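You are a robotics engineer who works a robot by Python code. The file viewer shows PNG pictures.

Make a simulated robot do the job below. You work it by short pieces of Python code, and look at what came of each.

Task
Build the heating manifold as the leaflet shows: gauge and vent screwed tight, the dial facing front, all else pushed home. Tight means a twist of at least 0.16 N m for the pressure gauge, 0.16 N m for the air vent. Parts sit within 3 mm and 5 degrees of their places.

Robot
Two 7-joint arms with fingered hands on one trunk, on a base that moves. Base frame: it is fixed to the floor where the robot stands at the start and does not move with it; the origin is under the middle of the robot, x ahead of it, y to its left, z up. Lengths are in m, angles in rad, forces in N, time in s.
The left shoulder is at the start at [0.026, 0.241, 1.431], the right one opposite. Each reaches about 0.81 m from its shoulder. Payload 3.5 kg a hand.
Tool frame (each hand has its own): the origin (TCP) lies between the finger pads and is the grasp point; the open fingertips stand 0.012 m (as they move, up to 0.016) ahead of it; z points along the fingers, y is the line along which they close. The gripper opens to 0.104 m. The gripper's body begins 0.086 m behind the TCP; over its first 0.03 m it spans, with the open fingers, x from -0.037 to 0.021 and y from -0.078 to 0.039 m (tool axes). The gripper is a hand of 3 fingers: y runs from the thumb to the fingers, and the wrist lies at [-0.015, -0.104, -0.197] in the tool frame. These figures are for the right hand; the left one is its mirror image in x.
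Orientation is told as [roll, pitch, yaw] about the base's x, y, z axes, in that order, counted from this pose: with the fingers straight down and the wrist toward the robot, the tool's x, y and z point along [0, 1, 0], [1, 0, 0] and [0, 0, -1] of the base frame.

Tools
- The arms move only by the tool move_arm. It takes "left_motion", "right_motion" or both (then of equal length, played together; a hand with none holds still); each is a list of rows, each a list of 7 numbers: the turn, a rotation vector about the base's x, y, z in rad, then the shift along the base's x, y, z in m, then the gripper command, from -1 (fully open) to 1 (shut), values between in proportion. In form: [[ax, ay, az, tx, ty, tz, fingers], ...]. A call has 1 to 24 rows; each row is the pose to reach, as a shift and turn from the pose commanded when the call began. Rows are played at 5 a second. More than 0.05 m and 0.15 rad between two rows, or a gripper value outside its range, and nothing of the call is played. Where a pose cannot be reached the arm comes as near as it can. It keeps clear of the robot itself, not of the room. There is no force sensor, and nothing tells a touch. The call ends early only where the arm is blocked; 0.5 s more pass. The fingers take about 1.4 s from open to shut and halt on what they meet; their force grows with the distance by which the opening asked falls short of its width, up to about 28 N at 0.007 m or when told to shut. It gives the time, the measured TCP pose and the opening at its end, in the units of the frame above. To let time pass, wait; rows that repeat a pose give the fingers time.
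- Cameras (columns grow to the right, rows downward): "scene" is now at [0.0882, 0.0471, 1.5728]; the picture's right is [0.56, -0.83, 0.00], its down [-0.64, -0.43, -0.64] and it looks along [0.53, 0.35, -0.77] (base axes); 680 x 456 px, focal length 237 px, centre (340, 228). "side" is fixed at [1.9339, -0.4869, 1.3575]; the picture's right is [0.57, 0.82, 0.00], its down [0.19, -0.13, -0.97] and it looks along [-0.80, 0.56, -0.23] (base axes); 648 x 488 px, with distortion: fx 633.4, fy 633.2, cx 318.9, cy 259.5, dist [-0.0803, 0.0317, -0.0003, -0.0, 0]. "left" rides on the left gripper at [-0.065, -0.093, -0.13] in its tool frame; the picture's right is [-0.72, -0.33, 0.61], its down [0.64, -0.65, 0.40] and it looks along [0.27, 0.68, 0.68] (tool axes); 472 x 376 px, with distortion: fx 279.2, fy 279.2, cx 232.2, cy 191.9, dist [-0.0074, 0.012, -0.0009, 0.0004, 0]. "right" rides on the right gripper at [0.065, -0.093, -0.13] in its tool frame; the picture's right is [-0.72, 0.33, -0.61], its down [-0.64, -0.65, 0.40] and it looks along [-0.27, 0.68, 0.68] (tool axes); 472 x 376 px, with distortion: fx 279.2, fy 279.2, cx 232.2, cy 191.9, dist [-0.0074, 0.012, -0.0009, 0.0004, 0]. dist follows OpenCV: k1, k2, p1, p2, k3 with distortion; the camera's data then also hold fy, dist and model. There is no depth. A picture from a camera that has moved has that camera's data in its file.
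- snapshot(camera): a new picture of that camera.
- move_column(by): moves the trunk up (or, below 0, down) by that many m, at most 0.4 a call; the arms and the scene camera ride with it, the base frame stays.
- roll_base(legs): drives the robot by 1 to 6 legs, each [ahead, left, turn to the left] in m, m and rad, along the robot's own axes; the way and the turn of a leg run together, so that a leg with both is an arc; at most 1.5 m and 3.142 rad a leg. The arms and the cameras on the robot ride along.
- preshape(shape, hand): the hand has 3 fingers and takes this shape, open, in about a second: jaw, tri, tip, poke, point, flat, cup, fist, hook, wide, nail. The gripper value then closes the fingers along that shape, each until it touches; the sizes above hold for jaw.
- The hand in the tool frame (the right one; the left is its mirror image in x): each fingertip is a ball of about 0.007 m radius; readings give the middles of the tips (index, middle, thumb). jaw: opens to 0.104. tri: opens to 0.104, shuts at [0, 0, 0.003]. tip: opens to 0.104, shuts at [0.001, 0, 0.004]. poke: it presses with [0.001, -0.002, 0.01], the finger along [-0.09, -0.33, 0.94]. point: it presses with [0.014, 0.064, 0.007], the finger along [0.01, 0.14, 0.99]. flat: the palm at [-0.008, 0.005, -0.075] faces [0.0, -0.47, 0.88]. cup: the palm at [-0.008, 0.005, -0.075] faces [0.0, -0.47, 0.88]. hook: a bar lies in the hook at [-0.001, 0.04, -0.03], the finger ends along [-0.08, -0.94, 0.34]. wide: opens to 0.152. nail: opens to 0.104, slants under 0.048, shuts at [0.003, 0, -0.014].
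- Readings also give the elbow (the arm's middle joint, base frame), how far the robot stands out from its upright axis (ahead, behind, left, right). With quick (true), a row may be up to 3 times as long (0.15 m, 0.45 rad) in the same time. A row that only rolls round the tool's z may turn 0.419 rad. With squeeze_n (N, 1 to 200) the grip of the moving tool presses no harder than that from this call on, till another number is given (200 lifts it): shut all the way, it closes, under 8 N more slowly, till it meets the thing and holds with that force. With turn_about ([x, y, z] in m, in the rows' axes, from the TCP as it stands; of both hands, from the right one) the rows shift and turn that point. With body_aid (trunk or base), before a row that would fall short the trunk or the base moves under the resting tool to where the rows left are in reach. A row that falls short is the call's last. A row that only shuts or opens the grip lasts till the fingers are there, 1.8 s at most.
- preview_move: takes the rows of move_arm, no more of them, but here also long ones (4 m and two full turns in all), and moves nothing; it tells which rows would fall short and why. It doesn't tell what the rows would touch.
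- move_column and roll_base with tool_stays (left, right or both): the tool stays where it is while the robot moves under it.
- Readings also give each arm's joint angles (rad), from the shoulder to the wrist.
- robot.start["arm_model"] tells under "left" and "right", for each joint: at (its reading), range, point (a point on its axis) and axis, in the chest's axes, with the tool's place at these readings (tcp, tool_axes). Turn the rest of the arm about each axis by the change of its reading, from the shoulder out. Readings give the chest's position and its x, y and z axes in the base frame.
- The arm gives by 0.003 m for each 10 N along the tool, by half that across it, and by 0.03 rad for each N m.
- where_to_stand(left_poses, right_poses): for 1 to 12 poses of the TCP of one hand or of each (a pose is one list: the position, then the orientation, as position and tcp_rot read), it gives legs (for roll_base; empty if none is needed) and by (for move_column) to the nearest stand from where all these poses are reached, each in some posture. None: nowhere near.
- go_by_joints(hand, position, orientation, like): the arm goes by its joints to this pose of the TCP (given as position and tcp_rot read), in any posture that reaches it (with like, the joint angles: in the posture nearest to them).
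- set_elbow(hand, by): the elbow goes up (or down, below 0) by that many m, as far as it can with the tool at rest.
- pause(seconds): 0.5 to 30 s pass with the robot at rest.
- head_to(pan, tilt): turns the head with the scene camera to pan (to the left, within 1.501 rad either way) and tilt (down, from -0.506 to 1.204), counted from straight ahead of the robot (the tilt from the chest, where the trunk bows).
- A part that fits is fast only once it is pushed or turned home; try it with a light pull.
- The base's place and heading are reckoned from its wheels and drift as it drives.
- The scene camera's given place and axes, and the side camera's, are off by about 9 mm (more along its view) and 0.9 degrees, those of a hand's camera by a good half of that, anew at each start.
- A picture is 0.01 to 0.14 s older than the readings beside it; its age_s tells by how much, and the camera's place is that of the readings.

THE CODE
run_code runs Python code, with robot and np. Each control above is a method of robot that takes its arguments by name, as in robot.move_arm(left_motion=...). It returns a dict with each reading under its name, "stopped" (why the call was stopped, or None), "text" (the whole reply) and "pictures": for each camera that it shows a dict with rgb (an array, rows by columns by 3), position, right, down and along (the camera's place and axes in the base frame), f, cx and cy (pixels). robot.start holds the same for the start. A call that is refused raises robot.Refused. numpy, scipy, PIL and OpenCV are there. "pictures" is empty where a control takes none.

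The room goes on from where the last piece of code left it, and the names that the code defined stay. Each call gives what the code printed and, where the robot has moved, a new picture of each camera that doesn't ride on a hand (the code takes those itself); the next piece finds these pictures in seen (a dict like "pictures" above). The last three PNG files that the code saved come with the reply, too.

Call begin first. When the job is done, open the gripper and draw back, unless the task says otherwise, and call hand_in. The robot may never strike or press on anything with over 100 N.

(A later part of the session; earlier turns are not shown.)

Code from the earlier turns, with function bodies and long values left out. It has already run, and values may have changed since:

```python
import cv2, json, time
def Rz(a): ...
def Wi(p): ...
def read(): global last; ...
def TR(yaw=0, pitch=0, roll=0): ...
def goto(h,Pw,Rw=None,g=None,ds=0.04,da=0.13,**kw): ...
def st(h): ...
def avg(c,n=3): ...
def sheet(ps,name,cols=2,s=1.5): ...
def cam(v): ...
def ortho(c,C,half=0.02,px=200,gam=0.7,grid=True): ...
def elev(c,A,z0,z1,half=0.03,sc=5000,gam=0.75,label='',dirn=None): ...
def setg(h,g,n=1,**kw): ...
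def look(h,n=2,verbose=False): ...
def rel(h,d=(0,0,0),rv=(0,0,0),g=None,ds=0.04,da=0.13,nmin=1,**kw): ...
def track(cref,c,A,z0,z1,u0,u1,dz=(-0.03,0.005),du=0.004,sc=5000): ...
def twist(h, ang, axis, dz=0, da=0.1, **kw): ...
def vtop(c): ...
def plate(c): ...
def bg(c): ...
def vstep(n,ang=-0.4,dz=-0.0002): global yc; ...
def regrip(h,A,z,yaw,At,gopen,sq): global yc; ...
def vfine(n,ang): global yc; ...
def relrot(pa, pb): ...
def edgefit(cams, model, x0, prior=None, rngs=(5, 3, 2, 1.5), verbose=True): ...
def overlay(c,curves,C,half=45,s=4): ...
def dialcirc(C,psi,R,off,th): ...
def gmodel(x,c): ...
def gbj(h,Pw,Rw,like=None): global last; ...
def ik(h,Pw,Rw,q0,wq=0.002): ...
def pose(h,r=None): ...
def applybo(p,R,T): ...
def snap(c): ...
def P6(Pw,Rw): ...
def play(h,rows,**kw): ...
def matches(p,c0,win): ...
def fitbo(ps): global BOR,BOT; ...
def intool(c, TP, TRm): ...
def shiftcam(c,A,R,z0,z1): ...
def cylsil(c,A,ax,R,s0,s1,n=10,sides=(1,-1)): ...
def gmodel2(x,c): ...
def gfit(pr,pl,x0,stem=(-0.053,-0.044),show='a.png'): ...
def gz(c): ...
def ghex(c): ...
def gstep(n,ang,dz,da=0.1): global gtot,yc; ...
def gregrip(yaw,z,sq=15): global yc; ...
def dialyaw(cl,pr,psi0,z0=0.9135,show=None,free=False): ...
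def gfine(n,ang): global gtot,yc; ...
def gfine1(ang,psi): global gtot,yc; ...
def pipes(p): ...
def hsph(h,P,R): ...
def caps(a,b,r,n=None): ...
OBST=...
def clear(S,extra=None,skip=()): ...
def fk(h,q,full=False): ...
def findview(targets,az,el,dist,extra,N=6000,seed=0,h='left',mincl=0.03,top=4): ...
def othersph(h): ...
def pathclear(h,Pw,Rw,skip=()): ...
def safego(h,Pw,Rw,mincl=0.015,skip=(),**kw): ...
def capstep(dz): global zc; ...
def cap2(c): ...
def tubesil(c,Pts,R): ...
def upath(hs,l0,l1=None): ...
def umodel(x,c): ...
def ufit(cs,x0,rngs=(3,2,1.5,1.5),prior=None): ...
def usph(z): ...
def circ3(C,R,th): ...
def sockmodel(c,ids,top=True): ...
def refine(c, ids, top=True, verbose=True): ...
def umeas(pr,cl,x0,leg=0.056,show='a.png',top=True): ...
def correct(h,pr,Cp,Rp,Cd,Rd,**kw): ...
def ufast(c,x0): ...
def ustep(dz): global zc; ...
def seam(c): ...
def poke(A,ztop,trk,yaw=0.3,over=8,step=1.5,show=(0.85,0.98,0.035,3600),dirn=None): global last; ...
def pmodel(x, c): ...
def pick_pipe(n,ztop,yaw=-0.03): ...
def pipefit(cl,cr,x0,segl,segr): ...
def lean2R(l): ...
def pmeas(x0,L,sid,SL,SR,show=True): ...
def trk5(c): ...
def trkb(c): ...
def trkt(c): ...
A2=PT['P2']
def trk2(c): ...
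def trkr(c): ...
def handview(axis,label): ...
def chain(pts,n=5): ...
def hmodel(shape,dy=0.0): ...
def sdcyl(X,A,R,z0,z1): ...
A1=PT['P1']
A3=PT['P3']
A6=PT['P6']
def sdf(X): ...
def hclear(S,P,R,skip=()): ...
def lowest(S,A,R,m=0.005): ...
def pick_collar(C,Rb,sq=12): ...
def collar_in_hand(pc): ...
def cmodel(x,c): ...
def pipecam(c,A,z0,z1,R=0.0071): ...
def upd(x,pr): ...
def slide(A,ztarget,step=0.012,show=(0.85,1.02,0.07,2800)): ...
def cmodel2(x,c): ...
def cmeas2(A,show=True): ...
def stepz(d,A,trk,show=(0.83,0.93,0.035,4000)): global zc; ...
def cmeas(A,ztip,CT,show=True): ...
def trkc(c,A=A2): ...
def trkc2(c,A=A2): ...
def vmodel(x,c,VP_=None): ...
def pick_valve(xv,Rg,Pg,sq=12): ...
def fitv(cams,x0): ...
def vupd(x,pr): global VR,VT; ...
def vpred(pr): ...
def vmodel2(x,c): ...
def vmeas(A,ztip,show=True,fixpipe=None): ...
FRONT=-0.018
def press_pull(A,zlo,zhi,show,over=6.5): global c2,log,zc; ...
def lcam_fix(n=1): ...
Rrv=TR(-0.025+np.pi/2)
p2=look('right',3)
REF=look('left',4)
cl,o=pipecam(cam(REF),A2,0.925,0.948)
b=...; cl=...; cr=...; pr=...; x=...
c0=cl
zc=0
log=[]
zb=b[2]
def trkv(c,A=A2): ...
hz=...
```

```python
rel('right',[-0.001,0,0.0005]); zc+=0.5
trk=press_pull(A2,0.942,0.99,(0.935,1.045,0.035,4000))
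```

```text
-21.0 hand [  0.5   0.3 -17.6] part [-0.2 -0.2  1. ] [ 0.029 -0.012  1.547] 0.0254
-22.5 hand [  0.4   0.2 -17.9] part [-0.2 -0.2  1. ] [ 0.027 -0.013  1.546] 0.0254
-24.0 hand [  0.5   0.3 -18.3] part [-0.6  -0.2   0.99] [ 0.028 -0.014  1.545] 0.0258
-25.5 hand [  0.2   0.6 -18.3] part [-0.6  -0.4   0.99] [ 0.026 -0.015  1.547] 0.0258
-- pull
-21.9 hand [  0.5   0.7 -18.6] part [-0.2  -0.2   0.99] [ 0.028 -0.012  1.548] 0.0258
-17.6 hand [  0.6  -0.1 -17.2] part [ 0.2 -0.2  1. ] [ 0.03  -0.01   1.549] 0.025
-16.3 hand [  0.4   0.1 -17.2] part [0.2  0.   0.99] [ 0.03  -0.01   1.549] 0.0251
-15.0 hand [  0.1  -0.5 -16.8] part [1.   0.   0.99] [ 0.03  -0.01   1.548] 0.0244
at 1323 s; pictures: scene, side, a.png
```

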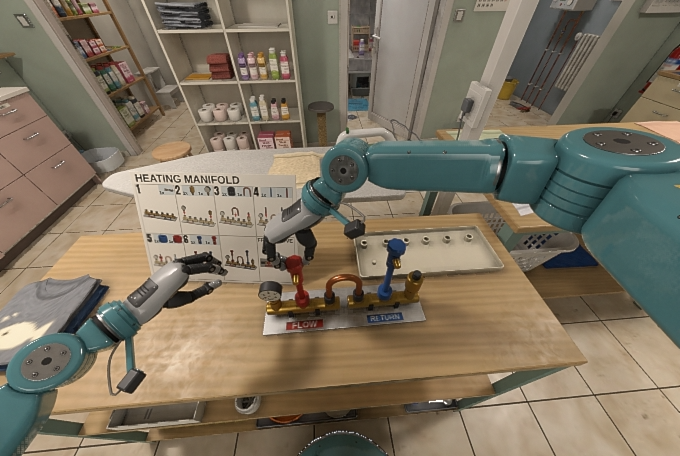

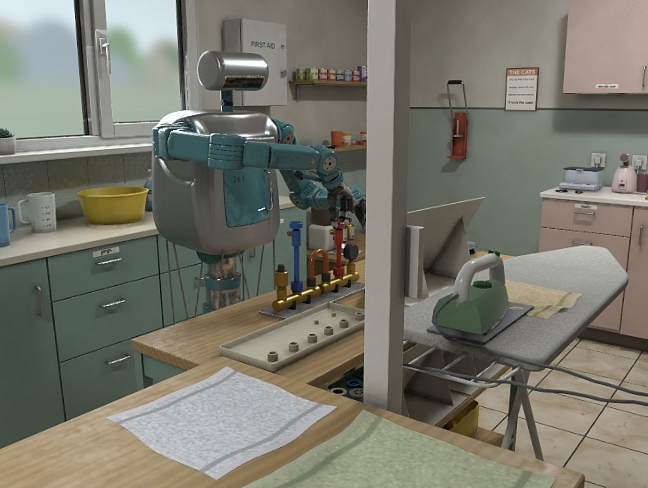

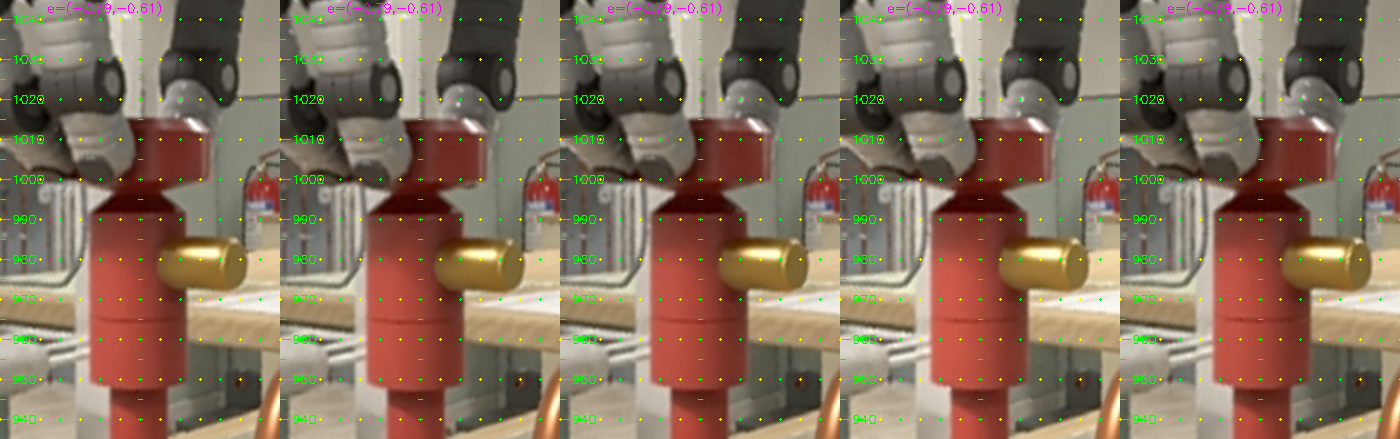

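```python
setg('right',0.05); read(); p0=look('right',3); rel('right',[0,0,0.05],ds=0.012); read(); p1=look('right',3); cl=lcam_fix(3); print(trk(cl))
OBST['rp']=np.r_[caps(np.r_[A2[:2],0.872],np.r_[A2[:2],0.95],0.008),caps(np.r_[A2[:2],0.96],np.r_[A2[:2],1.0],0.021),[[A2[0]-0.022,A2[1],0.98,0.01]]]
cs=[dict(cam(p0),parts='kn',kr=(-0.6,1.7)),dict(cam(p1),parts='kn',kr=(-0.3,1.7)),dict(cl,parts='bne',br=(-0.062,-0.043))]
xv2=edgefit(cs,vmodel2,np.r_[A2[:2],1.0143,0,0,FRONT],prior=[0.002]*3+[0.01]*2+[0.05],rngs=(2.5,1.5,1.2))
sheet([overlay(c,vmodel2(xv2,c),xv2[:3]-[0,0,0.03],half=62,s=4) for c in cs],'b.png',3,1)
rel('right',[0,0,0.06],ds=0.02); read()
SV=[]
for P_,R_ in (([0.66,0.46,1.10],TR(0.6)),([0.66,0.33,1.10],TR(0.6)),([0.66,0.19,1.11],TR(0.6))):
    if safego('right',P_,R_,mincl=0.025): read(); SV.append(look('right',3))
sheet([p['rgb'] for p in SV],'a.png',3,1.3)
```

```text
[0.2  0.2  0.94]
fit [ 0.6277  0.4303  1.0146 -0.0057 -0.0034 -0.0315] inl 0.82 sd [0.0001 0.0001 0.0001 0.0046 0.006  0.0088]
at 1335 s; pictures: scene, side, b.png, a.png
```

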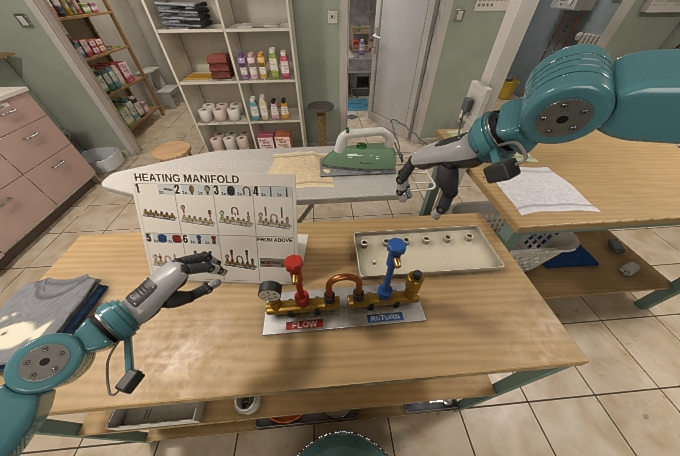

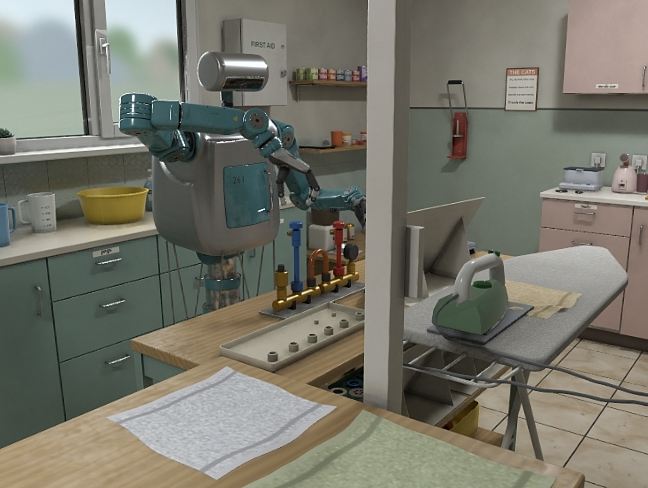

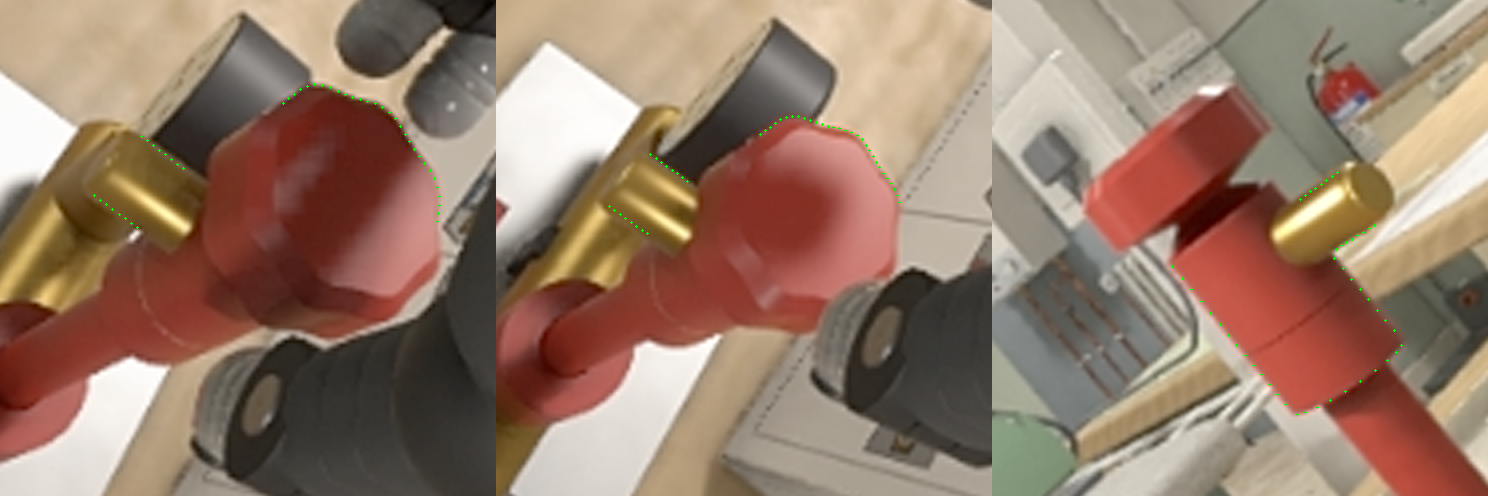

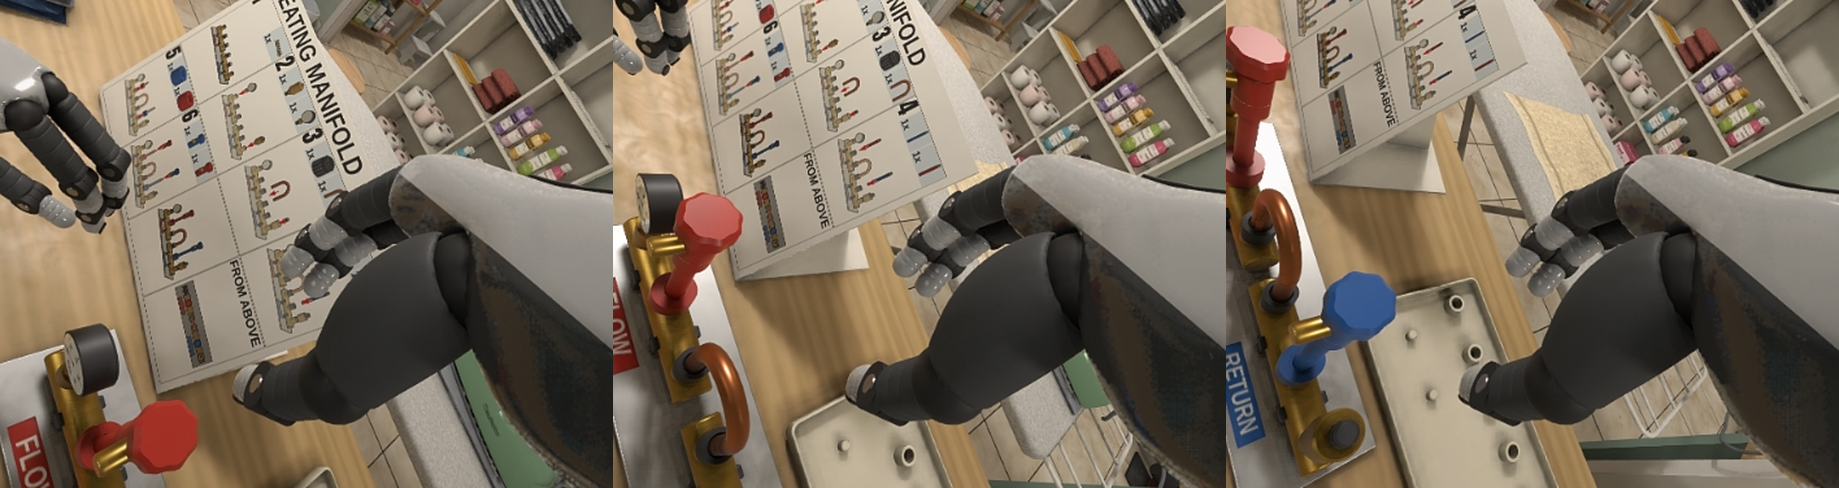

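```python
def gmodel(x,c):
    Rm=Rz(x[3]); th=np.linspace(0,2*np.pi,40,endpoint=False); th=th[(np.sin(th)>-0.8)]
    return [(x[:3]+np.c_[0*th-x[5],x[4]*np.cos(th),x[4]*np.sin(th)]@Rm.T,0)]
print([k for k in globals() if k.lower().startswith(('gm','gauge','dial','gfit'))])
print(safego('right',[0.70,0.40,1.10],TR(0.6),mincl=0.025), safego('right',[0.715,0.485,1.09],TR(0.6),mincl=0.02)); read(); pg=look('right',4); print(Wi(pg['position']))
G=np.r_[A1[:2],0.937]
sheet([ortho(cam(pg),G,0.04,560),ortho(cam(SV[0]),G,0.04,560)],'a.png',2,1)
cl=lcam_fix(3)
sheet([elev(cl,A1,0.85,0.96,0.04,4500),elev(cam(SV[2]),A6,0.85,0.96,0.04,4500),elev(cl,A3,0.85,0.96,0.04,4500,dirn=(1,0))],'b.png',3,1)
```

```text
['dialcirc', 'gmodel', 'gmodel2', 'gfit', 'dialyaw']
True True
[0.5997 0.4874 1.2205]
at 1338 s; pictures: scene, side, a.png, b.png
```

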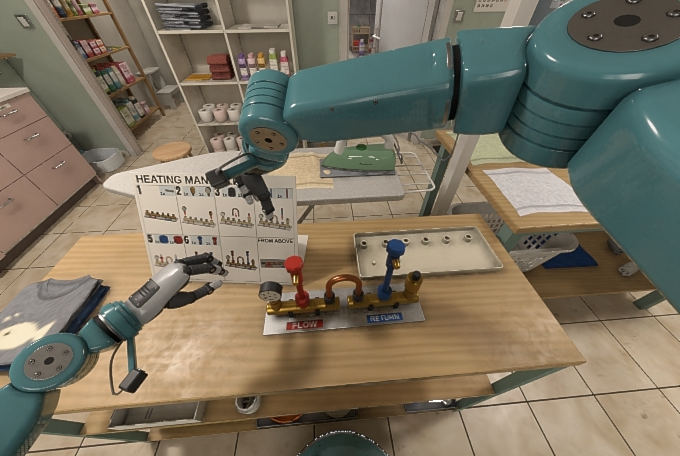

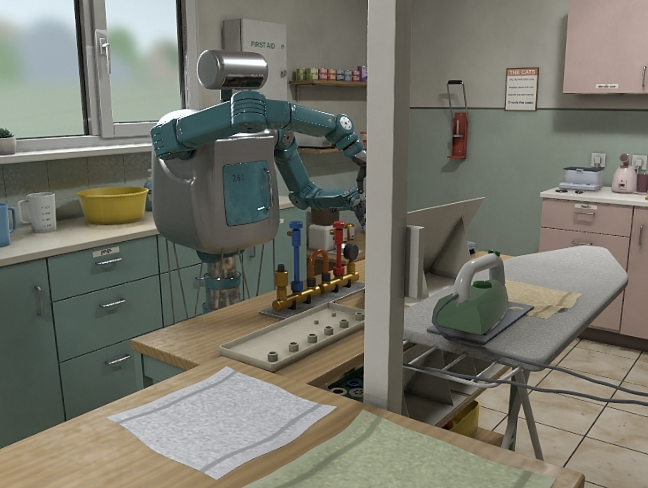

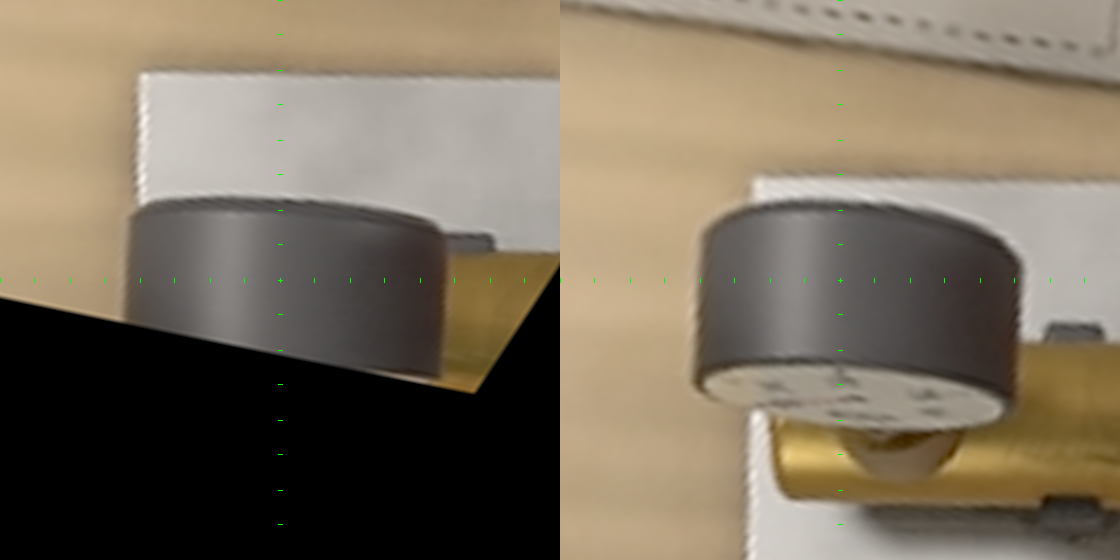

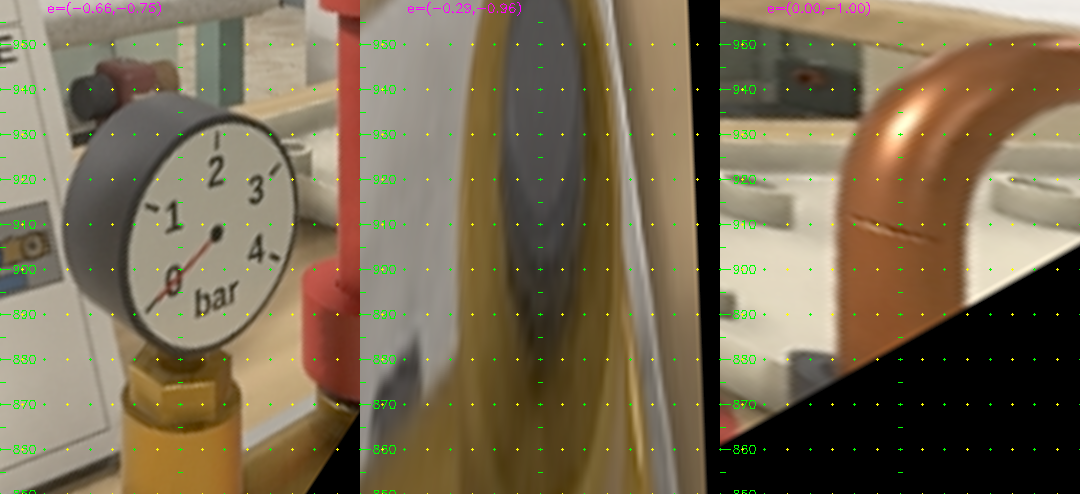

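```python
print(safego('right',[0.66,0.50,1.075],TR(0.6),mincl=0.02)); read(); pg=look('right',4); print(Wi(pg['position']))
def gm(x,c):
    Rm=Rz(x[3]); o=Rm.T@(Wi(c['position'])-x[:3]); a=np.arctan2(o[2],o[1]); out=[]
    cir=lambda s,R,th:(x[:3]+np.c_[0*th+s,R*np.cos(th),R*np.sin(th)]@Rm.T,0)
    out.append(cir(-x[5],x[4]-x[6],np.linspace(0,2*np.pi,48,endpoint=False)))
    out.append(cir(x[5],x[4]-0.0003,a+np.linspace(-1.2,1.2,16)))
    return out
cs=[cam(pg),cam(SV[0]),cl]
xg=edgefit(cs,gm,np.array([A1[0],A1[1],0.912,-0.05,0.025,0.0118,0.0018]),prior=[0.001,0.001,0.002,0.1,0.001,0.002,0.001],rngs=(2.5,1.5,1.2))
print('dial vs front, deg',np.degrees(xg[3]-FRONT), 'line of ports',np.arctan2(-(A1[0]-A6[0]),A1[1]-A6[1]))
sheet([overlay(c,gm(xg,c),xg[:3],half=45,s=5) for c in cs],'a.png',3,1)
```

```text
True
[0.5466 0.4993 1.2025]
fit [ 0.6287  0.4951  0.912  -0.0616  0.0242  0.0118  0.0011] inl 0.96 sd [0.0001 0.0001 0.0001 0.003  0.0002 0.0001 0.0002]
dial vs front, deg -2.4980545575189668 line of ports -0.01813095085866946
at 1340 s; pictures: scene, side, a.png
```

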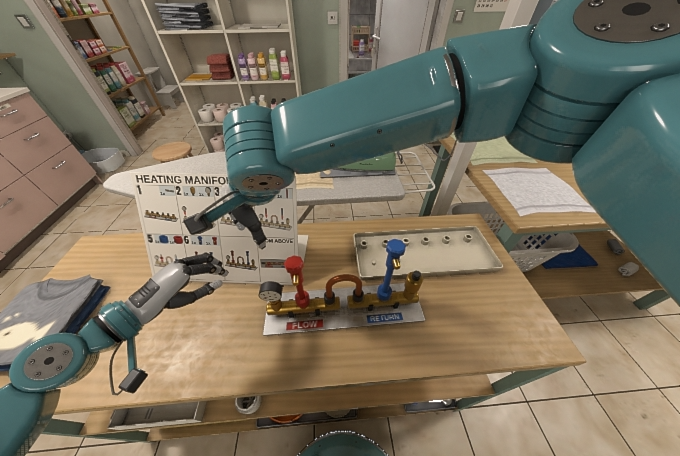

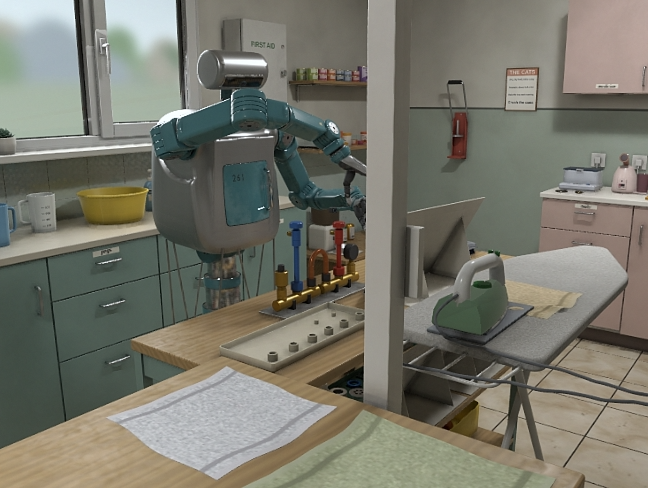

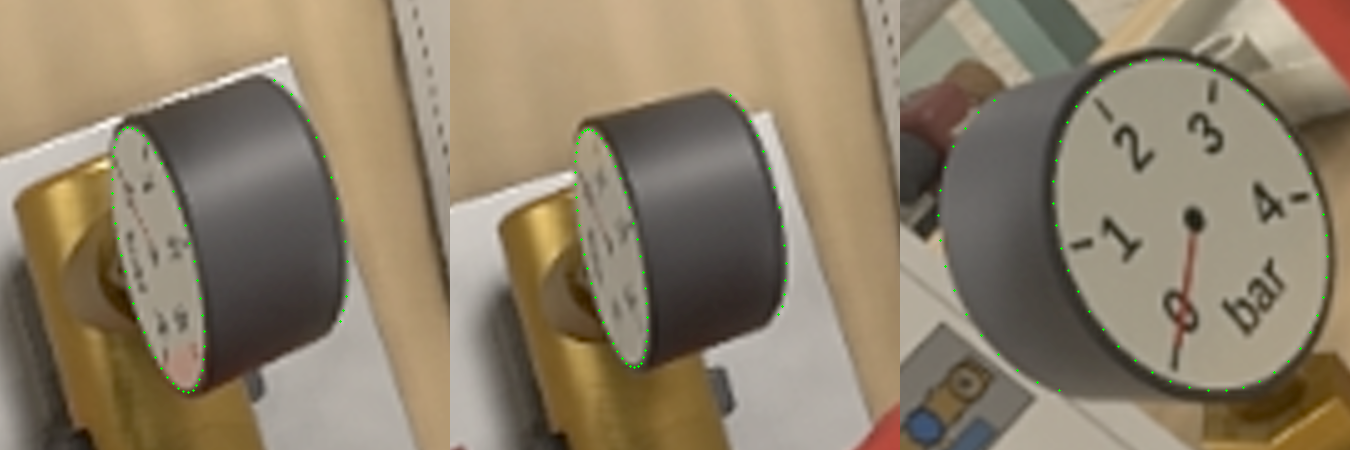

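```python
print(safego('right',[0.66,0.48,1.14],TR(0.6),mincl=0.02), safego('right',[0.62,0.05,1.14],TR(0.9),mincl=0.03), safego('right',[0.60,0.03,1.0],TR(1.0,0.45),mincl=0.03))
read(); pv=look('right',4)
print(safego('right',[0.58,-0.08,1.08],TR(0.4,0.2),mincl=0.03))
print(safego('left',[0.58,0.74,1.06],TR(-0.6,0.6),mincl=0.02))
setg('right',-1); setg('left',-1); r=robot.pause(seconds=2); read(); st('right'); st('left')
pf=look('left',3)
sheet([pv['rgb'],pf['rgb']],'a.png',2,1.6)
sheet([elev(cam(pv),A6,0.85,0.97,0.035,4500)],'b.png',1,1)
s_=avg('scene',3)['rgb'][215:345,240:520]; sheet([cv2.resize(s_,None,fx=5,fy=5,interpolation=cv2.INTER_CUBIC)],'c.png',1,1)
```

```text
True True True
True
True
right [ 0.5806 -0.0845  1.0796] rpy [ 0.     -0.201   0.3941] w 0.1011 q [1.539, 1.864, -1.496, 1.993, 1.897, -0.716, -0.419] elb [ 0.1777 -0.1611  1.2667] chest [0.2186 0.3762 1.2585]
left [0.579  0.739  1.0665] rpy [ 0.004  -0.604  -0.6029] w 0.0975 q [-0.569, 0.895, 0.75, 2.182, 1.827, -0.761, -0.723] elb [0.1517 0.8639 1.1055] chest [0.2186 0.3762 1.2585]
at 1360 s; pictures: scene, side, a.png, b.png, c.png
```

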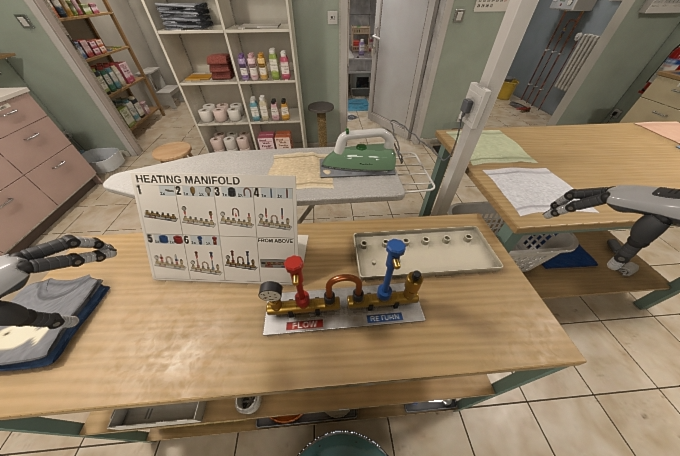

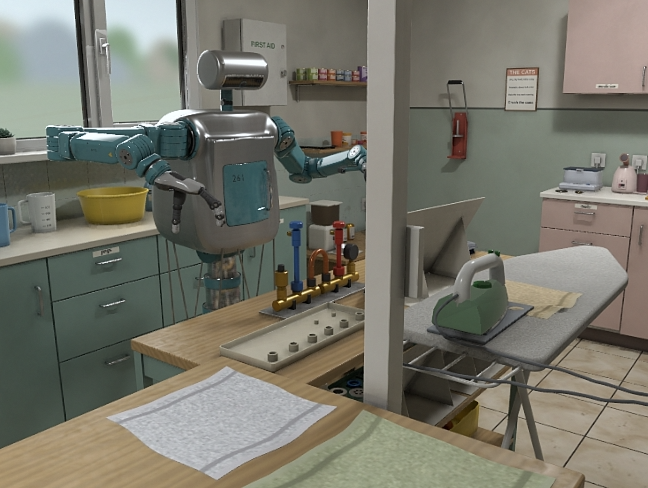

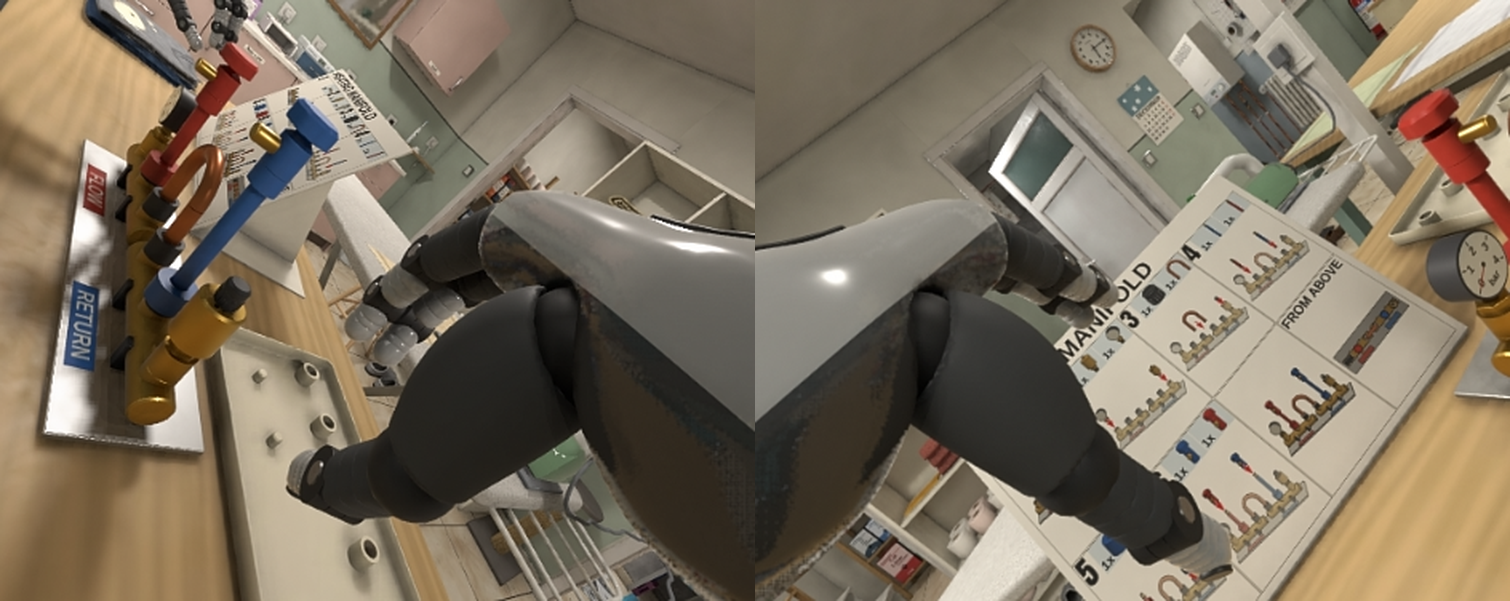

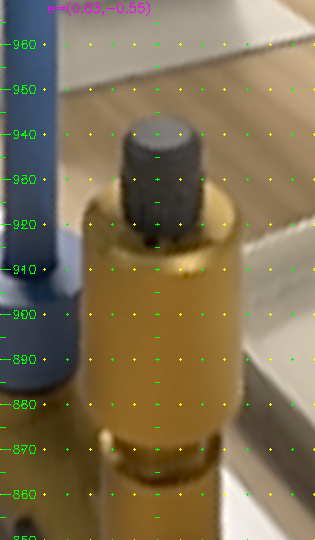

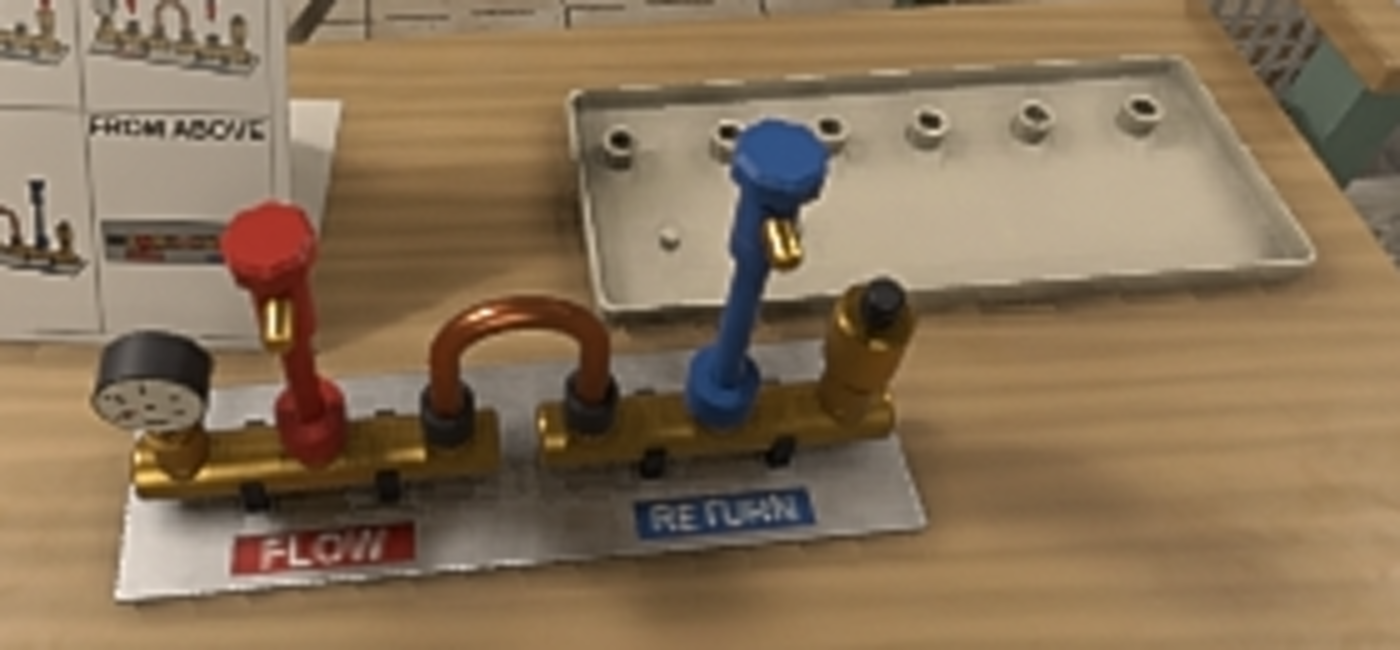

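Request:
hand_in()

```text
Handed in.
```

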